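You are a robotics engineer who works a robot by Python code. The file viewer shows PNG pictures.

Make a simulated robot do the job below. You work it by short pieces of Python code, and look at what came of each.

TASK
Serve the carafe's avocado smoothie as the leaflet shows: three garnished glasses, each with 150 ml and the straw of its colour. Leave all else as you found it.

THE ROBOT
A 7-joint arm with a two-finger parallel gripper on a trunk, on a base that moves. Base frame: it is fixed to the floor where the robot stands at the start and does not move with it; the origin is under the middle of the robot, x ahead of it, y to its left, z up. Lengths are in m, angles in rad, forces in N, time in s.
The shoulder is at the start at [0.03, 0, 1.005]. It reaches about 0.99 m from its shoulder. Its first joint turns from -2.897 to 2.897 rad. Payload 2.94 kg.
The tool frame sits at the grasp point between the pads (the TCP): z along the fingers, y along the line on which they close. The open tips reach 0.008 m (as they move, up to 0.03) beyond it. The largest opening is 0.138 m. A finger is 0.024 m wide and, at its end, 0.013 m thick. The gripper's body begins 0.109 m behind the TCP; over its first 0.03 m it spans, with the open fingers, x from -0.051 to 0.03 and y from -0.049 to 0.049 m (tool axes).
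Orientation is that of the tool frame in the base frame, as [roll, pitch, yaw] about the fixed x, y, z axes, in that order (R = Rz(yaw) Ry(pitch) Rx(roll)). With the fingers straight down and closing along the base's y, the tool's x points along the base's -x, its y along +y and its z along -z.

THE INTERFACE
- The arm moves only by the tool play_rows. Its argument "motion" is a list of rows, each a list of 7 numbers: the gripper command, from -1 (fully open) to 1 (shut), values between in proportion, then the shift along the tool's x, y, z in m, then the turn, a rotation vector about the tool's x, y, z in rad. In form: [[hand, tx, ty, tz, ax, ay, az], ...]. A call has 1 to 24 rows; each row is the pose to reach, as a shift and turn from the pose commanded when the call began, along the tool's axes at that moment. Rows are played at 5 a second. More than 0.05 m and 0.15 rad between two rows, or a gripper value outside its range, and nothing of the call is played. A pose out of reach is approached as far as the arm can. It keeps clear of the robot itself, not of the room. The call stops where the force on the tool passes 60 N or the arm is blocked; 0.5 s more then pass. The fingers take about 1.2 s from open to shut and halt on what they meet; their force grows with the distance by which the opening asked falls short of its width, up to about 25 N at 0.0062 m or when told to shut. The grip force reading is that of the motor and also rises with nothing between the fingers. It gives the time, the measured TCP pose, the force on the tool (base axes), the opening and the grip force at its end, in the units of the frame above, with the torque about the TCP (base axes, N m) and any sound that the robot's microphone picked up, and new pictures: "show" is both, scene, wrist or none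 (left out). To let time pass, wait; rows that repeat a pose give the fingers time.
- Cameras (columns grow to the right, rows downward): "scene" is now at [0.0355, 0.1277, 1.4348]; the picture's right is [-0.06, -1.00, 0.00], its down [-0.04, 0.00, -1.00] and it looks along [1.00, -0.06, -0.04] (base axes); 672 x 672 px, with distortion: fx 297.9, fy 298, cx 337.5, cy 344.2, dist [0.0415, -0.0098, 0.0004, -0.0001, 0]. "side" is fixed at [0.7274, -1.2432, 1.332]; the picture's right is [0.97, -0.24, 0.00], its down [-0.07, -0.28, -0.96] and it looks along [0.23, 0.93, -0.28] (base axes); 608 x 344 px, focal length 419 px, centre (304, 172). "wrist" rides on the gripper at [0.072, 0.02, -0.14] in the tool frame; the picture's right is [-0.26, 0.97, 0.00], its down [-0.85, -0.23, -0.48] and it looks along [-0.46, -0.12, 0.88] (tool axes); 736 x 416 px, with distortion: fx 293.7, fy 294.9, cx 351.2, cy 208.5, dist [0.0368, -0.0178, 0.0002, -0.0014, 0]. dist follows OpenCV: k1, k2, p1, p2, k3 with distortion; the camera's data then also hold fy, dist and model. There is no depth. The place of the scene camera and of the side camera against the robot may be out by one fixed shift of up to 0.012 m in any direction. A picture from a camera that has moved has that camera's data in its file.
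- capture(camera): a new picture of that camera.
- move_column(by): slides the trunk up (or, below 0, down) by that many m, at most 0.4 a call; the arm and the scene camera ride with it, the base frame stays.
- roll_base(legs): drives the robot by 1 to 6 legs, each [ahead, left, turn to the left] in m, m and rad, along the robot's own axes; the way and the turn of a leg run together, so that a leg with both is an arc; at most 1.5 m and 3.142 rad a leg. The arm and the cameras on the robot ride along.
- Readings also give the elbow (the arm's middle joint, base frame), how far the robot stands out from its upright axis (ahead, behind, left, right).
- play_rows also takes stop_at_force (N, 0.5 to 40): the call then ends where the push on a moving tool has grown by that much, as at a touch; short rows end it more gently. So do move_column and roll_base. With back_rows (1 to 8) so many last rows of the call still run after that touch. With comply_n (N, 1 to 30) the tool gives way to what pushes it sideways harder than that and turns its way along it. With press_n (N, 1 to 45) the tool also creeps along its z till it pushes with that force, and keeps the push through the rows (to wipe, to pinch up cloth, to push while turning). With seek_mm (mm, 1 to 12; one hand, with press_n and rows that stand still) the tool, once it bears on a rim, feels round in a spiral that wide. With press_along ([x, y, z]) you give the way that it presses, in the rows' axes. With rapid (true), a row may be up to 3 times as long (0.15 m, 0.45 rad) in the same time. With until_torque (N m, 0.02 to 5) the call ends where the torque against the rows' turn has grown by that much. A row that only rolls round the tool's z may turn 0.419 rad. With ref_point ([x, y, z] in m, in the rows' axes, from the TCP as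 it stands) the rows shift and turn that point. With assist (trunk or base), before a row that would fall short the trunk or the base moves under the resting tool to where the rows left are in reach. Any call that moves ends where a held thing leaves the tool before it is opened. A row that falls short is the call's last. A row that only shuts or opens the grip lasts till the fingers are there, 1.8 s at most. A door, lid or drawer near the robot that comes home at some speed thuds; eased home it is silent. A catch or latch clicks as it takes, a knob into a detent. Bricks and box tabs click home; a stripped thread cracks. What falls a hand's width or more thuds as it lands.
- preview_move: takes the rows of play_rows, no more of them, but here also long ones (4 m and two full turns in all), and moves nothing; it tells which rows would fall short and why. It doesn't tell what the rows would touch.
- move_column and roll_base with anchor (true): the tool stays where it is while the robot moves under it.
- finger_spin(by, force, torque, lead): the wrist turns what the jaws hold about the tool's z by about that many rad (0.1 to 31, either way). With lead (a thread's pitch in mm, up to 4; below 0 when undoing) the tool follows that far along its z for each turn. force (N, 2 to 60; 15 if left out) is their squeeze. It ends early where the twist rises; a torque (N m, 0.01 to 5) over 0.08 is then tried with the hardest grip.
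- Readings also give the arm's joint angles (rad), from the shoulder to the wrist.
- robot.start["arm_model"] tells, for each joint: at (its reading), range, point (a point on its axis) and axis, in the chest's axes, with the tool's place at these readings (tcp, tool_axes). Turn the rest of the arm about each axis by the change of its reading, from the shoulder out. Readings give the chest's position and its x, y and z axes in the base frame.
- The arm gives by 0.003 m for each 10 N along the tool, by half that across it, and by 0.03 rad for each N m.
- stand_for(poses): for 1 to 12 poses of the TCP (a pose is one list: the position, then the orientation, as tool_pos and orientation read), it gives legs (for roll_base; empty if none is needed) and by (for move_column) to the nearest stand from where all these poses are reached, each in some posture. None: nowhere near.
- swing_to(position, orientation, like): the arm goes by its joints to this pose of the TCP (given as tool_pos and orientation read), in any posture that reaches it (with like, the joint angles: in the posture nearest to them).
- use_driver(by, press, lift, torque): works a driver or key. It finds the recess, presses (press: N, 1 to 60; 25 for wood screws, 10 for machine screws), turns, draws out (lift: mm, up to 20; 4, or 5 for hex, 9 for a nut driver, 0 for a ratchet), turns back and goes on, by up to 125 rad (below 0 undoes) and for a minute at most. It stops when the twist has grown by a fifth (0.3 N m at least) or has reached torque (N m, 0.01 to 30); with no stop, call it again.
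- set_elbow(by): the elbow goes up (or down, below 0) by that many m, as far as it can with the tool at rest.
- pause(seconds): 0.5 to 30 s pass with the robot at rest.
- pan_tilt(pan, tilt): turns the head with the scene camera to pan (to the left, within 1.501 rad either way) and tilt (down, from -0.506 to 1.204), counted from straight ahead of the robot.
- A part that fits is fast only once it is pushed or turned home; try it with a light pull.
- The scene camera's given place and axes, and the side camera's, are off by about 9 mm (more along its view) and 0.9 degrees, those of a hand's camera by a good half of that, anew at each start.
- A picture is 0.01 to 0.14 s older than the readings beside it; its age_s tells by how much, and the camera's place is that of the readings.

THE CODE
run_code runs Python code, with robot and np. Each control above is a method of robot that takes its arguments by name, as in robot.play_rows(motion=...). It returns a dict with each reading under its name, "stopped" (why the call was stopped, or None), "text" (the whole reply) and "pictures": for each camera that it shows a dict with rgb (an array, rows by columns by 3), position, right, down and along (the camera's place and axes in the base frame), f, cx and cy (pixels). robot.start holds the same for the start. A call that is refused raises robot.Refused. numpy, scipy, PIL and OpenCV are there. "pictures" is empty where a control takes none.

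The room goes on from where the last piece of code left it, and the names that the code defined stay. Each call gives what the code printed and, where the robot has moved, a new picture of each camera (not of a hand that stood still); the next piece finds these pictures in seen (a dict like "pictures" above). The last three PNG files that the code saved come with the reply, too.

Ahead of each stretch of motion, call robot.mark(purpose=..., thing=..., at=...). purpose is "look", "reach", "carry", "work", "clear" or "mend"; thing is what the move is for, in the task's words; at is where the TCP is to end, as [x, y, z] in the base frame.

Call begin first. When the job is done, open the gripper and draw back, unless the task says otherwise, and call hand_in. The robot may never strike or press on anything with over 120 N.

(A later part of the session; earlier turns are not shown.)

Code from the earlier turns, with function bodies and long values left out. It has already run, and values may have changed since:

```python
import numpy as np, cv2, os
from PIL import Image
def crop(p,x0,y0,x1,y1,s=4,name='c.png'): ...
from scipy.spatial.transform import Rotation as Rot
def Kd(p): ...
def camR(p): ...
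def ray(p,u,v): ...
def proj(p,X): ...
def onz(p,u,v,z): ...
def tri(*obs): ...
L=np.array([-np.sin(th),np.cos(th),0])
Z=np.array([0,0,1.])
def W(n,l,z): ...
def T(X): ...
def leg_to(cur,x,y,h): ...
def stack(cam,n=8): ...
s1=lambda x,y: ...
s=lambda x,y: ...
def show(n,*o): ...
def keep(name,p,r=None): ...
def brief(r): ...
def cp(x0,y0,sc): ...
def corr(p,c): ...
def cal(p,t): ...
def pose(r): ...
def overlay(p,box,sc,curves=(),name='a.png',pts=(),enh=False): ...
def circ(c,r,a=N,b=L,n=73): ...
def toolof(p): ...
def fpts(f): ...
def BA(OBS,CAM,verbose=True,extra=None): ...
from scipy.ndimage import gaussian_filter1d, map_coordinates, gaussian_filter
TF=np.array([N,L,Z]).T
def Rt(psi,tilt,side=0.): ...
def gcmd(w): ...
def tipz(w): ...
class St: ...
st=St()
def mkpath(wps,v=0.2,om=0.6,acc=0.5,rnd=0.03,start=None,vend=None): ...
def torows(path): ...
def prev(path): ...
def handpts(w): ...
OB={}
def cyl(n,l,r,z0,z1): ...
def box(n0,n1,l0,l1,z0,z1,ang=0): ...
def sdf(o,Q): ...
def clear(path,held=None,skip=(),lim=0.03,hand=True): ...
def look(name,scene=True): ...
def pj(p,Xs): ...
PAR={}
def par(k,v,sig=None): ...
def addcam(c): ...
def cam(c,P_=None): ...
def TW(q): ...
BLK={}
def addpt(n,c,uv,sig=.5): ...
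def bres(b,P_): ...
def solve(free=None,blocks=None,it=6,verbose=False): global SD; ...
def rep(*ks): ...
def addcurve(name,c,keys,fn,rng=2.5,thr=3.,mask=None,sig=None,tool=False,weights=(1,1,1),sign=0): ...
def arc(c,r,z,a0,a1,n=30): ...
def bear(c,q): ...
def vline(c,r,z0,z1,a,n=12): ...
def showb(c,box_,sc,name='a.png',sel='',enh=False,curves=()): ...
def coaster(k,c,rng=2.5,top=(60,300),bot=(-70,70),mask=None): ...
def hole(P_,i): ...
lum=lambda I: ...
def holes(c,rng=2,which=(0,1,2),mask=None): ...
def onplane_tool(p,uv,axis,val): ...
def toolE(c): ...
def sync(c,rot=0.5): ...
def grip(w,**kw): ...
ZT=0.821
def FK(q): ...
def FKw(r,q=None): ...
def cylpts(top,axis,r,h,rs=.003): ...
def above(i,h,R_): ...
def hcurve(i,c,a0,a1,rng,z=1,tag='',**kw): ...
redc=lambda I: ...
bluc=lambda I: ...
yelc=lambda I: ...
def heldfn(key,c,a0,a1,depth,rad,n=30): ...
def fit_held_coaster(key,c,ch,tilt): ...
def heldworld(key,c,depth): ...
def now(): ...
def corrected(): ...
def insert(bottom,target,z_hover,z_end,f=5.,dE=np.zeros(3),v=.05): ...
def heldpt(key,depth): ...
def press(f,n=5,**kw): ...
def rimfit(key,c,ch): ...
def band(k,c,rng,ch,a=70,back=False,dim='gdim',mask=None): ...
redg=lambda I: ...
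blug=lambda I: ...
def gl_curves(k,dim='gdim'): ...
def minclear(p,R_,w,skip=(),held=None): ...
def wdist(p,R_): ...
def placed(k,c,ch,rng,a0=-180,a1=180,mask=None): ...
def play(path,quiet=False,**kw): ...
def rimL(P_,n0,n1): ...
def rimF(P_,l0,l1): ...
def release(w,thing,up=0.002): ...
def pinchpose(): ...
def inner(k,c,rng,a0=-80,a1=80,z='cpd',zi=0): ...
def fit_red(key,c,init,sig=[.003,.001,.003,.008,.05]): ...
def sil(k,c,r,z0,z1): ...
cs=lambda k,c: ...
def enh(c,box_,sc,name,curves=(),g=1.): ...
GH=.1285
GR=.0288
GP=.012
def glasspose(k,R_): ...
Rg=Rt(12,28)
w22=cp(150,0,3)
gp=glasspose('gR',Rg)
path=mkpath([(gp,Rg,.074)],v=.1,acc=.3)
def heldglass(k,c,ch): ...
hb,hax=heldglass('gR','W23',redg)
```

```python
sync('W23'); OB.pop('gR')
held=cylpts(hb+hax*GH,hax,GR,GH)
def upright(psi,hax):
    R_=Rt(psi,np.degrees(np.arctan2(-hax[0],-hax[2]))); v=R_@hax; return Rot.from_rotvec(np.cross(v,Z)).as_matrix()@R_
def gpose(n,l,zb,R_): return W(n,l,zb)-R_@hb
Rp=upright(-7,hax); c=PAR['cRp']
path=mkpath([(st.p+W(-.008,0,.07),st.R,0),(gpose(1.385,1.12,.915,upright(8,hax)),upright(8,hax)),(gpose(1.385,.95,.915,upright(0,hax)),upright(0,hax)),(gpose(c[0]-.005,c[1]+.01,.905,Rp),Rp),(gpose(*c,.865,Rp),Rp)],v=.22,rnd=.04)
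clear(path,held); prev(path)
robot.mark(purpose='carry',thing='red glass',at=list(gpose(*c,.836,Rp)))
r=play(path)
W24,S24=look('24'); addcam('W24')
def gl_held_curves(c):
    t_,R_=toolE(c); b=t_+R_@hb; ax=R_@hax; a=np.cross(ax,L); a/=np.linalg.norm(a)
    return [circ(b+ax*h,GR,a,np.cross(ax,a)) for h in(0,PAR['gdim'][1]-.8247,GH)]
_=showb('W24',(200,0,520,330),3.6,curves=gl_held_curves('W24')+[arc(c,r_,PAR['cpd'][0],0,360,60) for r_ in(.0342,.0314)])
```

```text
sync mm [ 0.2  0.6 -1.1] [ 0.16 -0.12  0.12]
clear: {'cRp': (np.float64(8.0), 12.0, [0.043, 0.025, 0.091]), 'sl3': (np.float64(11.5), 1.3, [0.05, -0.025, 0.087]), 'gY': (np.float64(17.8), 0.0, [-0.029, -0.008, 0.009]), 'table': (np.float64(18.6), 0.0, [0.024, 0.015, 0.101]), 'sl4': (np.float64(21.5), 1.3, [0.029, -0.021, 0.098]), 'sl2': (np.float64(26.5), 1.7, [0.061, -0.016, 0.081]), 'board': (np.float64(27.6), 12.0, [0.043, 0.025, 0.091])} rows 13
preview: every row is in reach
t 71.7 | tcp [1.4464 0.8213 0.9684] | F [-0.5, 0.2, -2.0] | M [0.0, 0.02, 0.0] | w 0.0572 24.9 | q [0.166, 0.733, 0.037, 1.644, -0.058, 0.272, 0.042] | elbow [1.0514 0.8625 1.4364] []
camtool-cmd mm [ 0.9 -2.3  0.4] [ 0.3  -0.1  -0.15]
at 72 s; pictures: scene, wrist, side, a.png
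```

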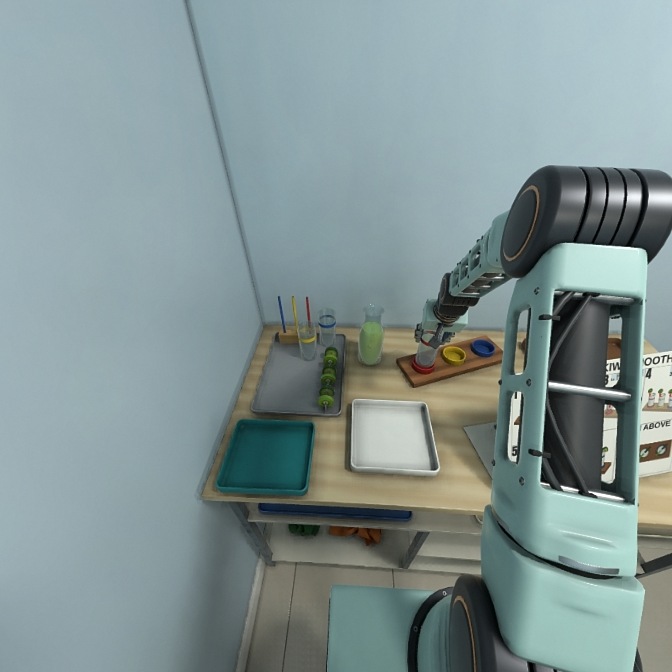

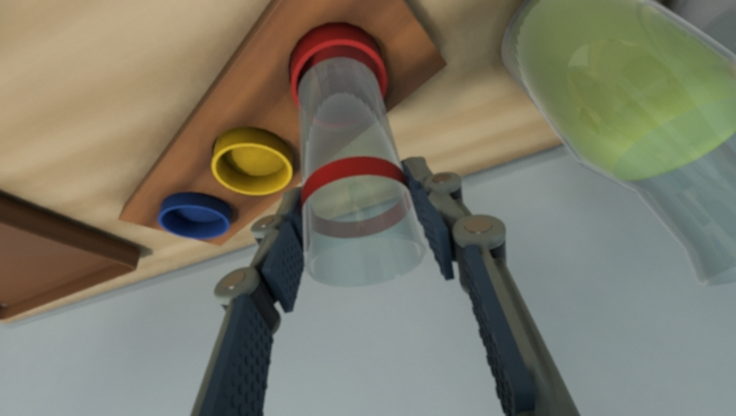

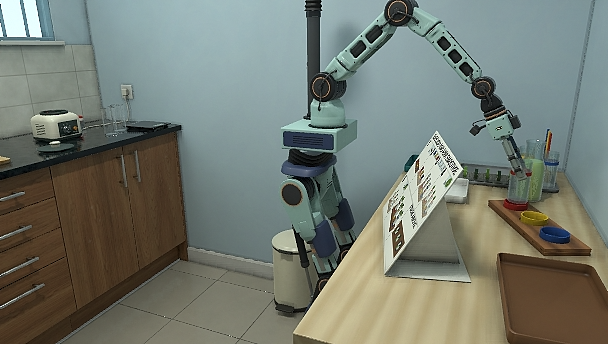

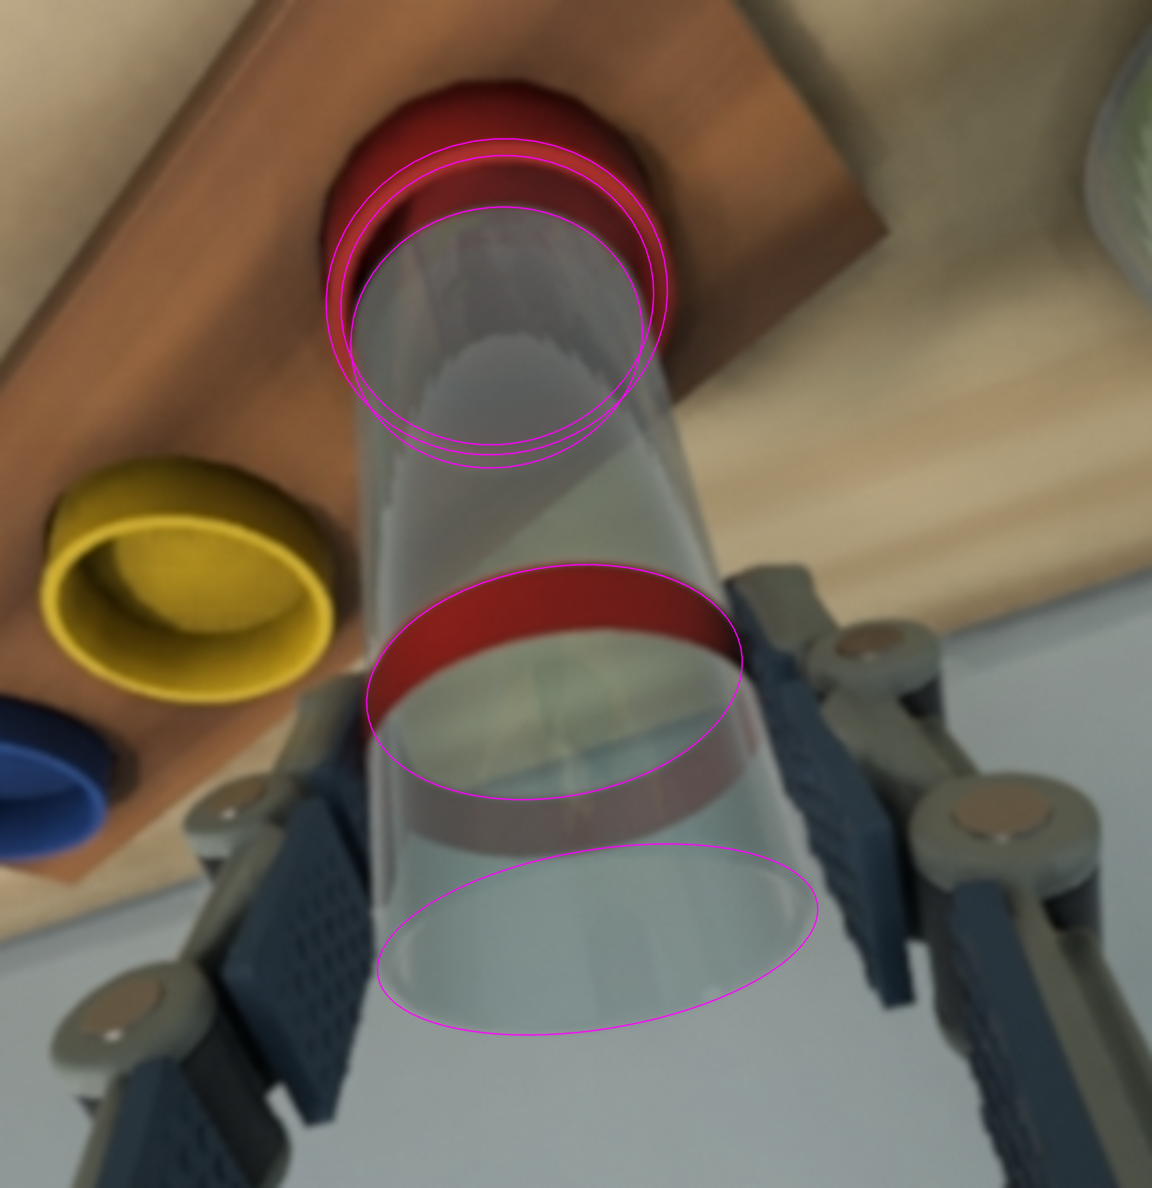

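```python
def outer(k,c,ch,rng,a0,a1,mask=None): return placed(k,c,ch,rng,a0,a1,mask)
for rng in(2,1.2):
    placed('cYp','W24',yelc,rng,80,280); inner('cYp','W24',1.2); placed('cBp','W24',blug,rng,90,270); inner('cRp','W24',rng,-75,75); hcurve(0,'W24',-65,65,rng,weights=lambda I:I[...,1])
    addpt('bBL','W24',(200+888/3.6-.5,231/3.6-.5),.7); solve()
rep('cRp','cYp','cBp','cpd','cin','E_W24')
def setglass(c,k,zfloor=.8357):
    t_,R_=toolE(c); b=t_+R_@hb; d=W(*PAR[k],T(b)[2])-b; print('offset mm',(d@TF*1000).round(1),'z',T(b)[2],'tilt',np.degrees((R_@hax)@TF)[:2].round(2))
    p0=st.p.copy(); H=T(b)[2]-zfloor+.008
    zs=[.001,.004]+list(np.arange(.008,H+.004,.004))
    r=play([(p0+d-Z*z,st.R,0) for z in zs],stop_at_force=6)
    t_,R_=now(); print('bottom',T(t_+R_@hb)); return r
r=setglass('W24','cRp')
W25,_=look('25',False); crop(W25,200,0,520,330,3.6,'a.png')
```

```text
cRp [1.4514, 0.8219] sd mm [0.6, 0.3]
cYp [1.4936, 0.7171] sd mm [0.6, 0.3]
cBp [1.5315, 0.6154] sd mm [0.7, 0.5]
cpd [0.8568] sd mm [0.9]
cin [0.0314] sd mm [0.1]
E_W24 [-0.001, -0.0007, 0.0007, 0.0015, -0.0008, 0.0012] sd mm [0.4, 0.4, 0.4, 1.3, 1.1, 1.1]
offset mm [-0.4  2.5  0. ] z 0.8642 tilt [-0.02 -0.36]
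!! stopped in row 7: the force on the tool changed by as much as was asked; the commanded pose now lies on the row's line, as far along as the tool got
t 73.5 | tcp [1.4453 0.825  0.9535] | F [0.1, 0.0, -1.6] | M [-0.03, 0.03, 0.0] | w 0.0572 24.8 | q [0.15, 0.756, 0.028, 1.651, -0.058, 0.243, 0.051] | elbow [1.0602 0.8681 1.4325] []
bottom [1.4512 0.8238 0.8499]
camtool-cmd mm [0. 0. 0.] [ 0.23  0.06 -0.31]
at 74 s; pictures: scene, wrist, side, a.png
```

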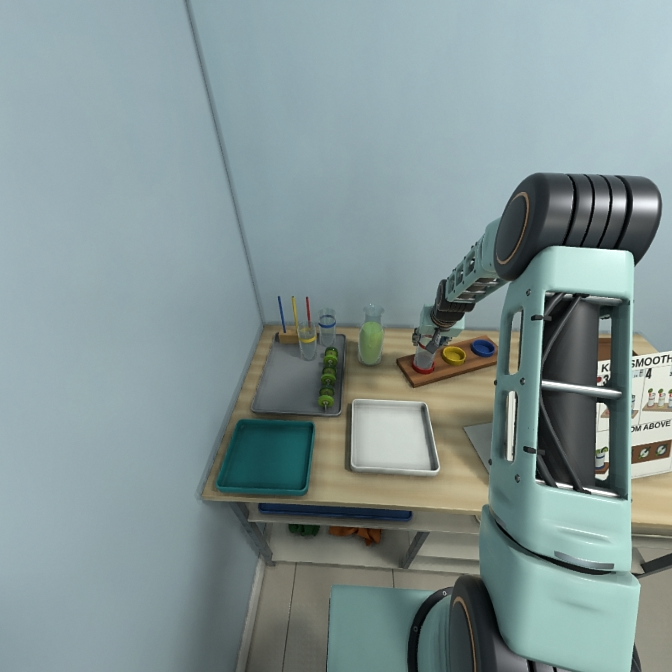

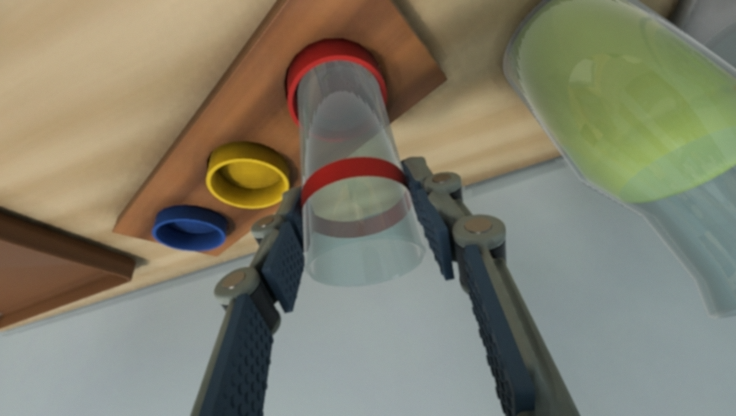

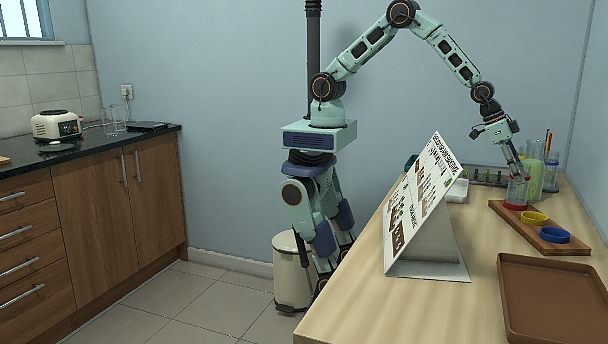

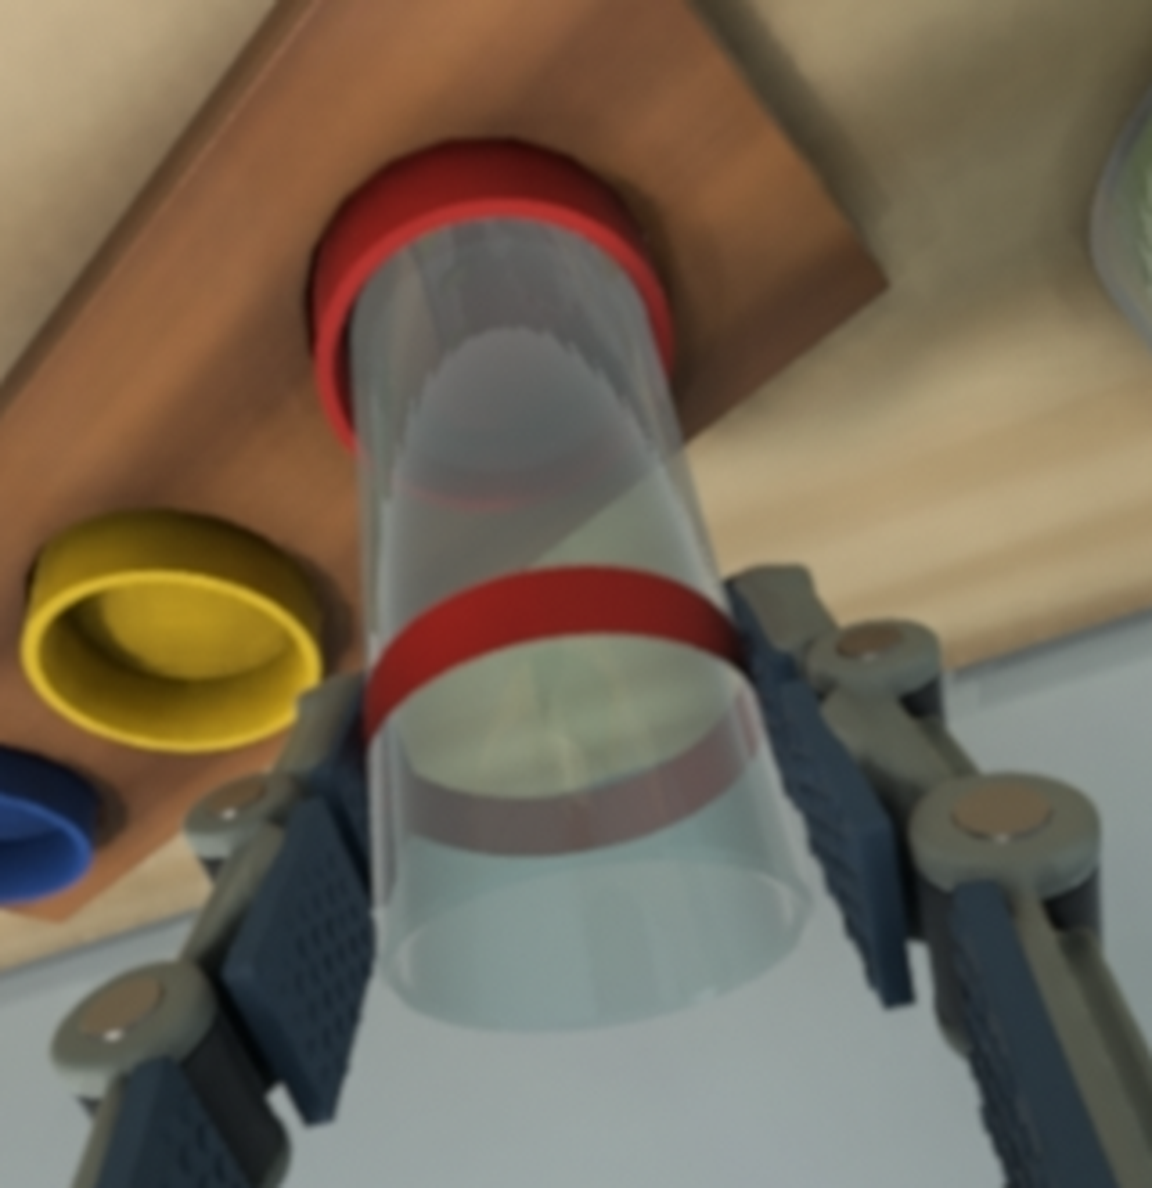

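```python
addcam('W25')
for rng in(2,1.2):
    placed('cYp','W25',yelc,rng,100,280); inner('cYp','W25',1.2); placed('cBp','W25',blug,rng,90,270);  hcurve(0,'W25',-65,65,rng,weights=lambda I:I[...,1]); solve(['E_W25'])
par('cR25',PAR['cRp']); inner('cR25','W25',2,-75,75); placed('cR25','W25',redg,2,-70,70); solve(['cR25']); rep('cR25','cRp')
t_,R_=toolE('W25'); print(T(t_+R_@hb))
fl=lambda r_,z: arc(PAR['cYp'],r_,z,0,360,60)
a=overlay(cam('W24'),(200,115,305,205),7,[fl(.0314,.8357),fl(.0314,.8568)],None,enh=True)
b=overlay(cam('W17'),(140,195,245,285),7,[fl(.0314,.8357),fl(.0314,.8568)],None,enh=True)
Image.fromarray(np.hstack([a,b])).save('a.png')
_=showb('W25',(260,20,440,300),4.5,'b.png',curves=gl_held_curves('W25'))
```

```text
cR25 [1.4505, 0.8225] sd mm [0.1, 0.1]
cRp [1.4514, 0.8219] sd mm 
[1.4508 0.8237 0.8497]
at 74 s; pictures: a.png, b.png
```

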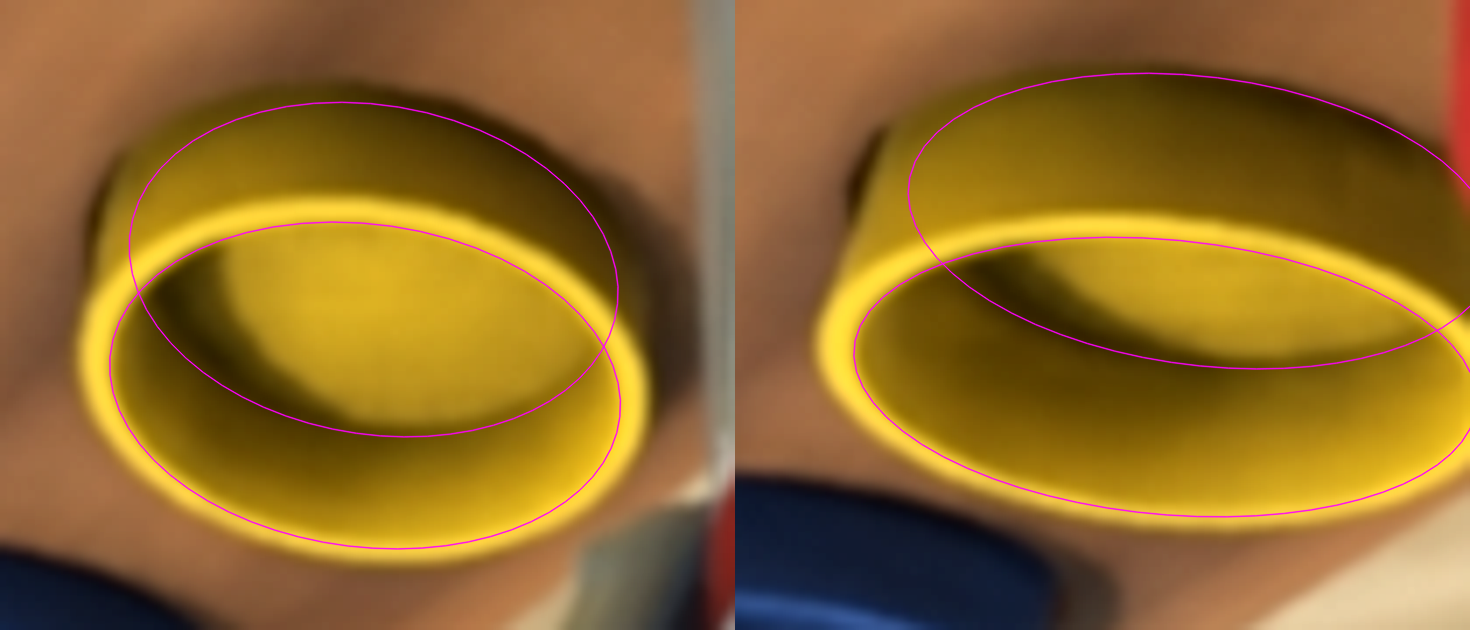

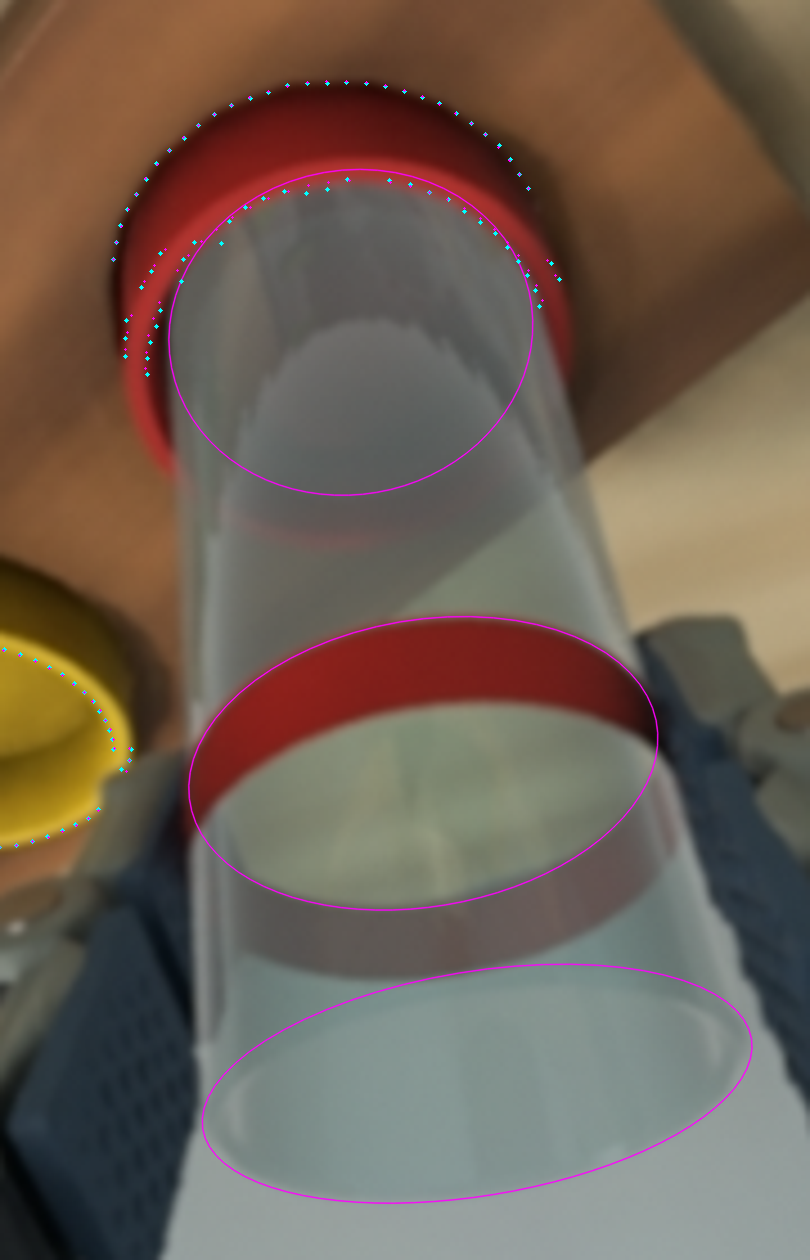

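```python
p0=st.p.copy(); d=W(.0003,-.0015,0)
r=play([(p0+d-Z*z,st.R,0) for z in(.001,.004,.007,.010,.013,.016,.019,.022)],stop_at_force=10)
t_,R_=now(); print('bottom',T(t_+R_@hb))
W26,_=look('26',False); addcam('W26'); _=showb('W26',(260,20,440,300),4.5,'b.png',curves=gl_held_curves('W26'))
```

```text
!! stopped in row 8: the force on the tool changed by as much as was asked; the commanded pose now lies on the row's line, as far along as the tool got
t 75.8 | tcp [1.4457 0.8244 0.9406] | F [-0.5, -0.1, 0.1] | M [-0.05, -0.02, 0.01] | w 0.0572 24.3 | q [0.147, 0.778, 0.021, 1.66, -0.059, 0.204, 0.051] | elbow [1.0667 0.8683 1.424 ] []
bottom [1.4521 0.8219 0.8367]
camtool-cmd mm [0. 0. 0.] [-0.1  -0.49 -0.27]
at 76 s; pictures: scene, wrist, side, b.png
```

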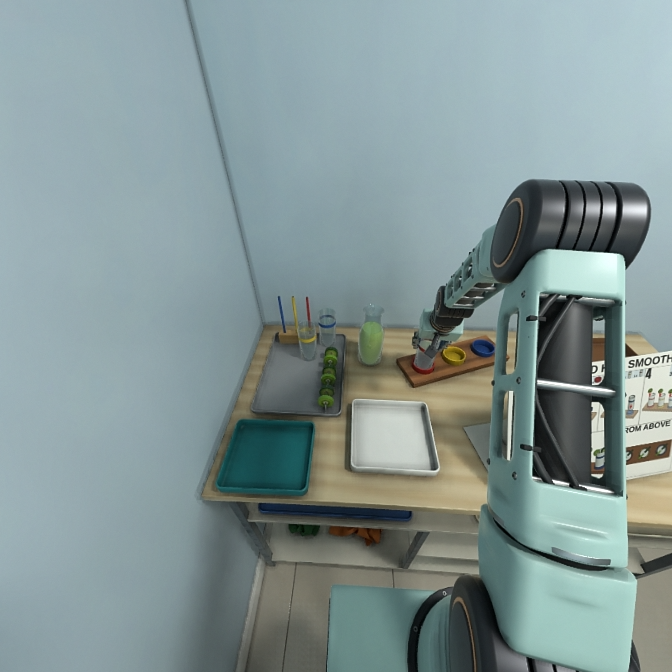

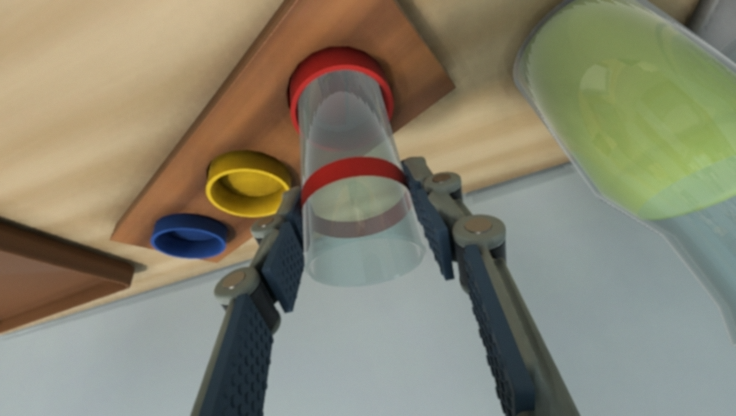

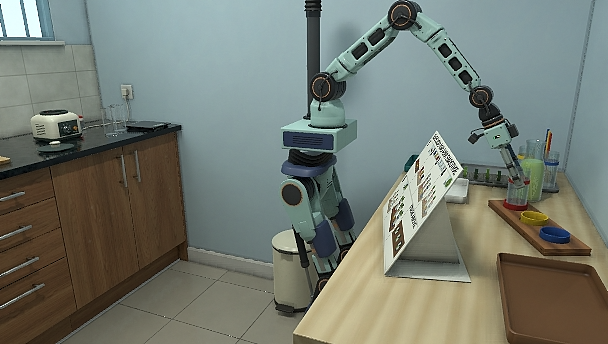

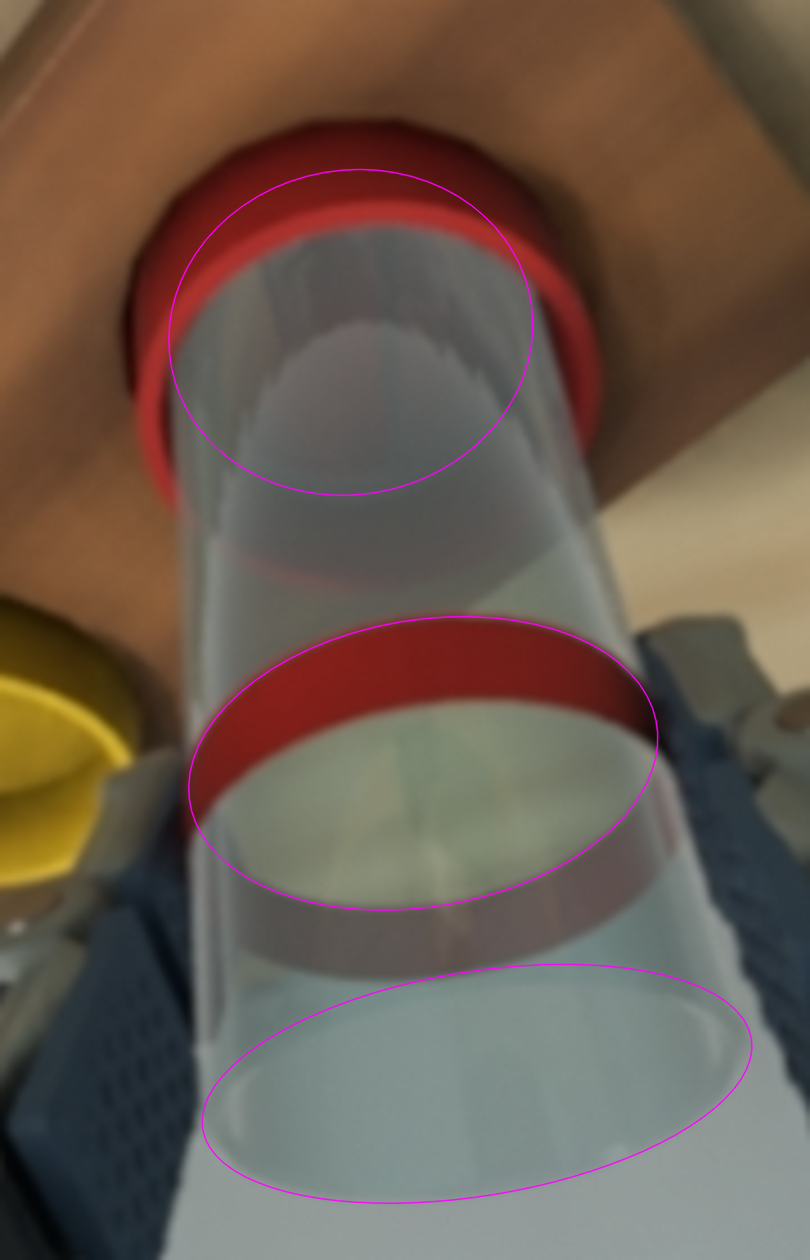

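```python
GB=.8367
r=release(.076,'red glass',0.); OB['gRp']=cyl(1.4515,.822,GR,ZT,GB+GH)
Rg=Rt(10,28); gp=glasspose('gY',Rg)
path=mkpath([(st.p-st.R[:,2]*.07,st.R,.076),(W(1.375,.93,1.04),Rt(0,28)),(W(1.39,1.14,1.03),Rg),(gp-Rg[:,2]*.055,Rg,.076)],v=.22,rnd=.04)
clear(path); prev(path)
robot.mark(purpose='reach',thing='yellow glass',at=list(gp))
r=play(path)
W27,S27=look('27'); addcam('W27')
for rng in(3,1.5):
    band('gY','W27',rng,yelc); band('gB','W27',rng,blug,a=45,back=True); solve()
rep('gY','gB','E_W27')
_=showb('W27',(150,0,600,416),3,curves=cs('gY','W27'))
```

```text
t 76.3 | tcp [1.4469 0.825  0.9398] | F [-0.5, 0.0, -0.6] | M [-0.02, 0.0, 0.0] | w 0.0762 0.0 | q [0.145, 0.782, 0.019, 1.651, -0.059, 0.216, 0.052] | elbow [1.0673 0.8703 1.422 ] ['mean force: [0.09, 0.01, 0.11]']
clear: {'gRp': (np.float64(7.7), 1.3, [-0.008, -0.042, 0.024]), 'gY': (np.float64(12.6), 13.0, [-0.008, -0.042, 0.024])} rows 14
preview: every row is in reach
t 79.6 | tcp [1.4671 1.1879 0.9795] | F [0.6, 0.2, 0.2] | M [-0.01, 0.0, 0.03] | w 0.0762 0.1 | q [-0.482, 0.897, -0.075, 1.283, -0.152, 0.497, 0.4] | elbow [1.058  1.0443 1.3928] []
camtool-cmd mm [ 0.9 -1.9  0.8] [ 0.06  0.06 -0.22]
gY [1.497, 1.1949] sd mm [0.7, 0.4]
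gB [1.5691, 1.1366] sd mm [0.8, 0.4]
E_W27 [0.0005, -0.0002, 0.0005, 0.0013, 0.0003, 0.0005] sd mm [0.4, 0.4, 0.5, 1.3, 1.4, 1.4]
at 80 s; pictures: scene, wrist, side, a.png
```

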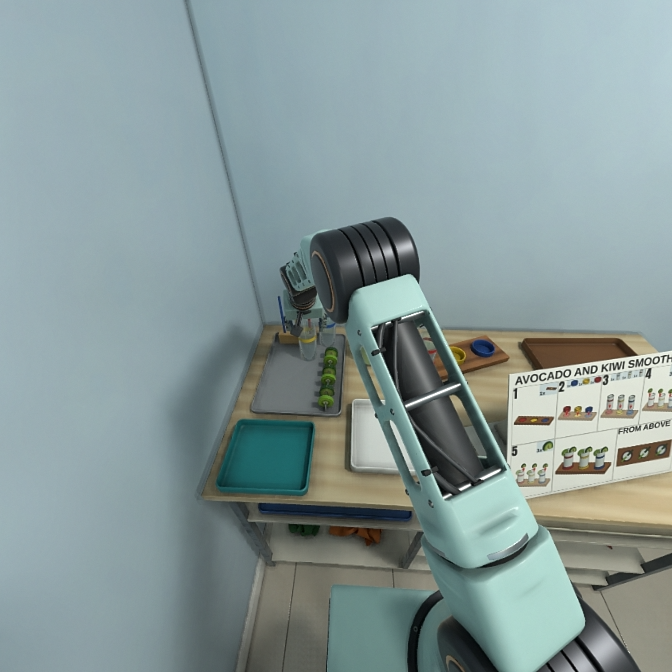

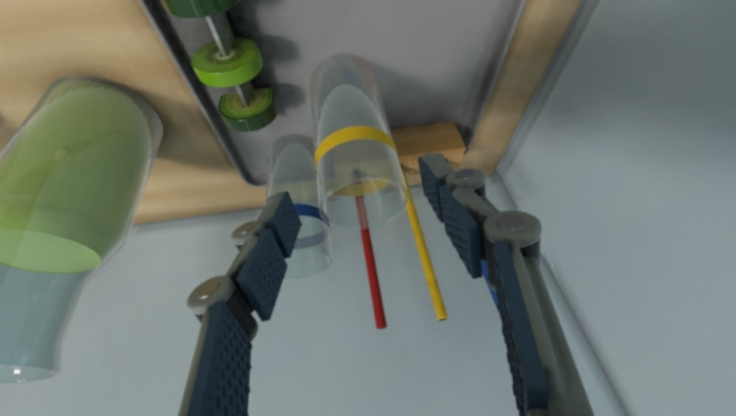

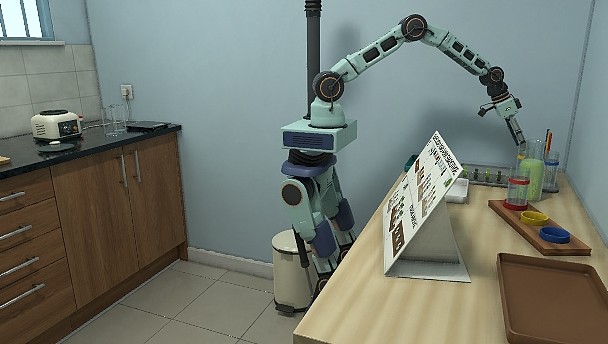

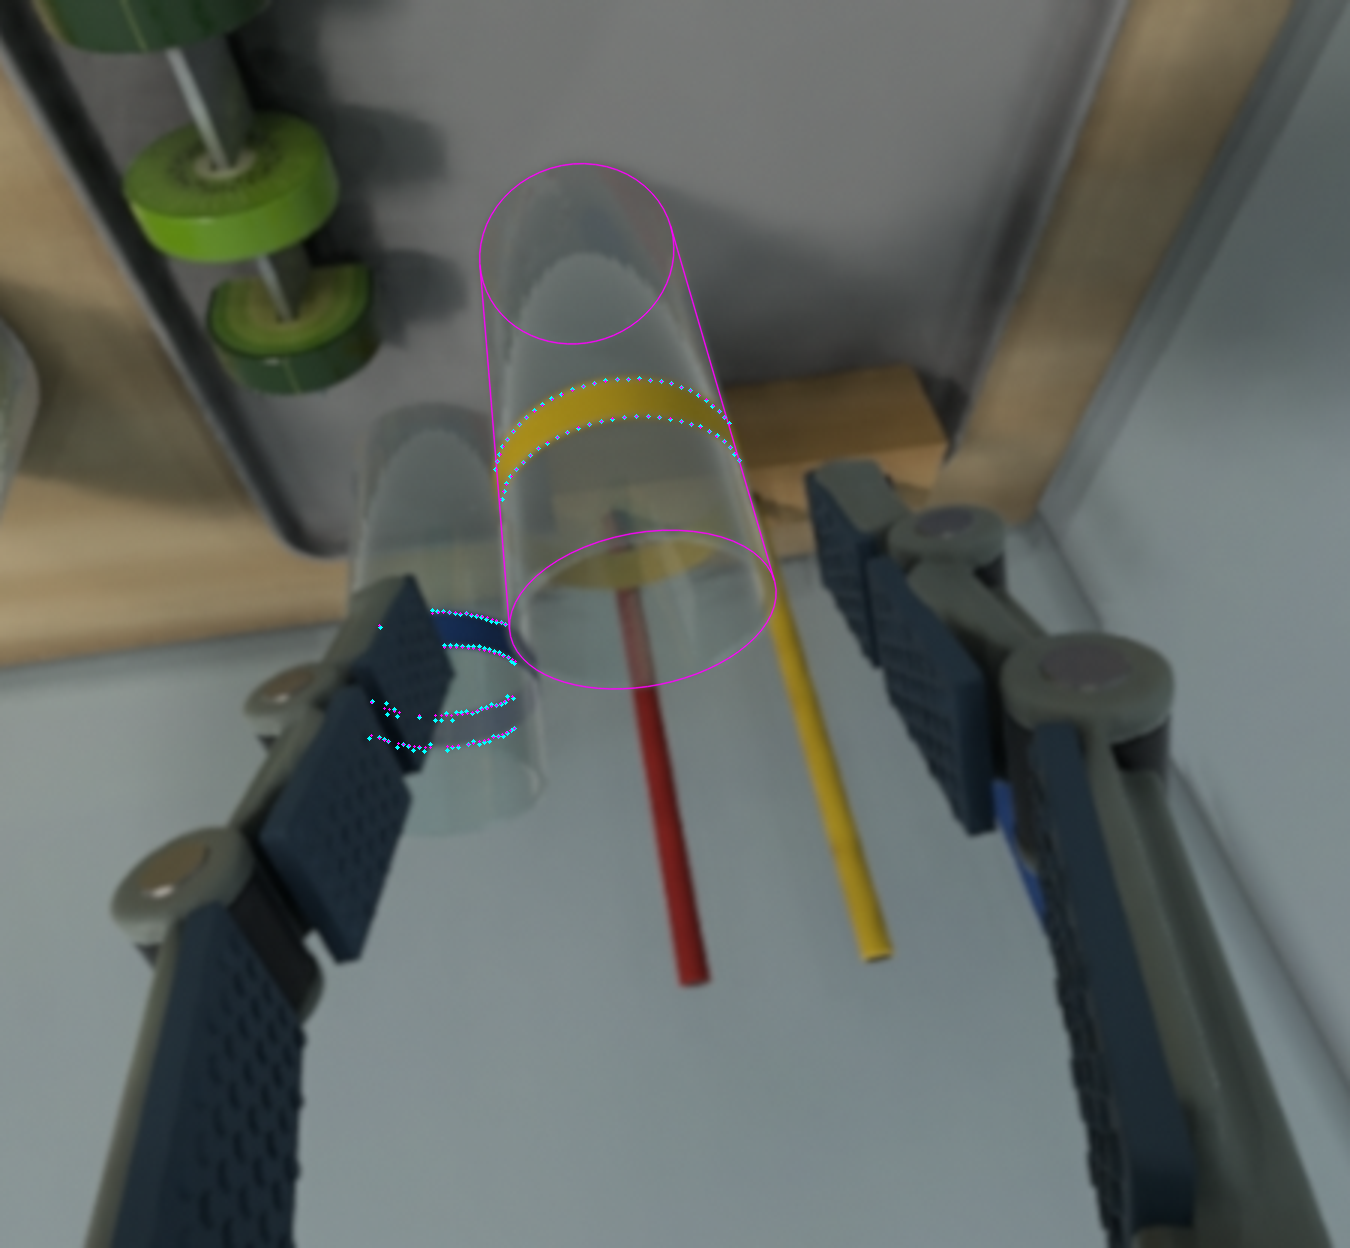

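```python
for k in [k for k in BLK if k.startswith('gBW27')]: BLK.pop(k)
w27=cp(150,0,3); addpt('sR','W27',w27(695,982),.6); addpt('sY','W27',w27(877,957),.6)
sync('W27',1.); gp=glasspose('gY',Rg)
path=mkpath([(gp,Rg,.074)],v=.1,acc=.3); clear(path,lim=.02)
r=play(path,quiet=True); r=grip(0.); assert .055<r['width']<.059
W28,_=look('28',False); addcam('W28')
hb,hax=heldglass('gY','W28',yelc)
sync('W28'); OB.pop('gY'); held=cylpts(hb+hax*GH,hax,GR,GH)
Rp=upright(-15,hax); c=PAR['cYp']
path=mkpath([(st.p+W(-.012,0,.06),st.R,0),(gpose(1.41,1.11,.975,upright(6,hax)),upright(6,hax)),(gpose(1.40,.95,1.005,upright(-3,hax)),upright(-3,hax)),(gpose(1.45,.76,1.0,Rp),Rp),(gpose(c[0]-.002,c[1],.96,Rp),Rp),(gpose(*c,.864,Rp),Rp)],v=.22,rnd=.04)
clear(path,held); prev(path)
```

```text
sync mm [ 1.1 -1.3  0.3] [ 0.1   0.13 -0.22]
clear: {'gY': (np.float64(8.1), 1.0, [-0.008, 0.041, 0.024])} rows 4
t 81.8 | tcp [1.4908 1.1966 0.9304] | F [0.3, 0.4, -0.5] | M [-0.02, 0.02, -0.02] | w 0.0572 24.5 | q [-0.468, 1.037, -0.07, 1.155, -0.152, 0.476, 0.389] | elbow [1.0852 1.0541 1.3439] ['mean force: [0.14, -0.04, 0.14]']
camtool-cmd mm [-1.1  1.4  1.5] [-0.01 -0.45  0.24]
[1.4967 1.1963] [1.497  1.1949] bottom in tool [ 0.0446 -0.0001  0.0959]
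sync mm [-1.1  1.4  1.5] [-0.01 -0.45  0.24]
clear: {'cYp': (np.float64(6.5), 18.0, [0.043, -0.026, 0.093]), 'sl5': (np.float64(16.8), 1.3, [0.043, -0.026, 0.093]), 'table': (np.float64(17.6), 0.0, [0.022, -0.008, 0.105]), 'sl4': (np.float64(22.8), 1.7, [0.057, -0.021, 0.086]), 'board': (np.float64(26.6), 18.0, [0.043, -0.026, 0.093]), 'gRp': (np.float64(27.6), 13.7, [0.05, 0.024, 0.089])} rows 19
preview: every row is in reach
at 82 s; pictures: scene, wrist, side
```

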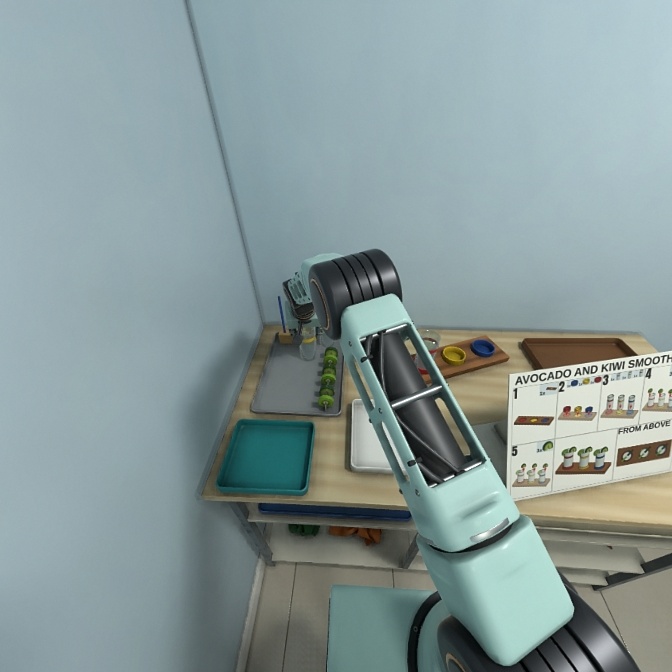

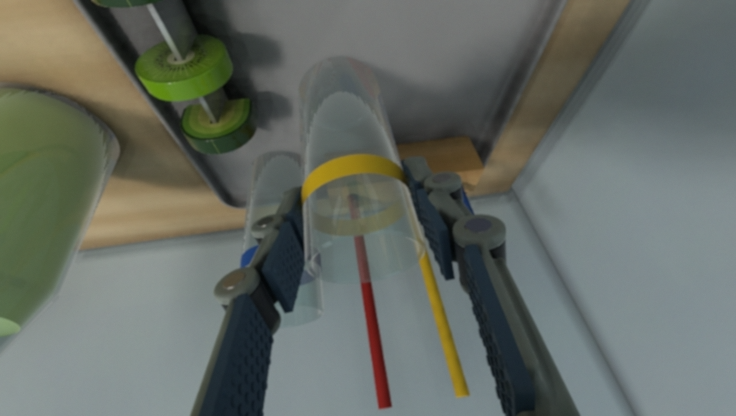

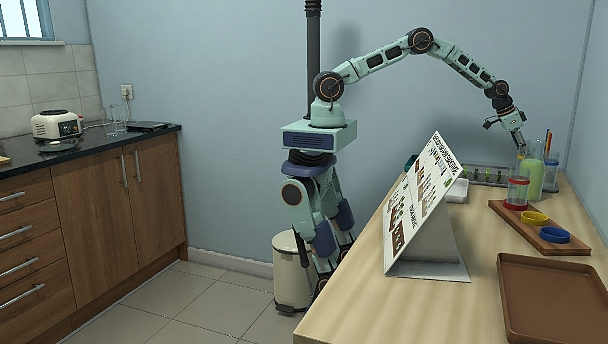

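```python
robot.mark(purpose='carry',thing='yellow glass',at=list(gpose(*c,GB,Rp)))
r=play(path)
W29,S29=look('29'); addcam('W29')
for rng in(3,1.2):
    inner('cYp','W29',rng,-75,75); placed('cYp','W29',lum,1.2,-75,75); placed('cBp','W29',blug,rng,90,270,mask=lambda uv:uv[:,0]<250); hcurve(1,'W29',-65,65,rng,weights=lambda I:I[...,0]-I[...,1]+I[...,2]); solve()
rep('cYp','cBp','E_W29')
t_,R_=toolE('W29'); print(T(t_+R_@hb))
_=showb('W29',(150,0,560,330),3.4,curves=gl_held_curves('W29'))
```

```text
t 86.1 | tcp [1.4871 0.7174 0.9692] | F [-0.2, -0.3, -1.6] | M [0.01, 0.0, -0.01] | w 0.0572 24.4 | q [0.243, 0.867, -0.049, 1.379, 0.094, 0.398, -0.08] | elbow [1.0805 0.836  1.3996] []
camtool-cmd mm [-0.7 -3.  -1.6] [-0.04 -0.15  0.19]
cYp [1.4932, 0.7173] sd mm [0.6, 0.3]
cBp [1.5314, 0.6152] sd mm [0.7, 0.5]
E_W29 [-0.0005, -0.0008, 0.0018, 0.0009, 0.0004, 0.0006] sd mm [0.4, 0.4, 0.4, 1.3, 1.3, 1.4]
[1.4937 0.7136 0.8606]
at 86 s; pictures: scene, wrist, side, a.png
```

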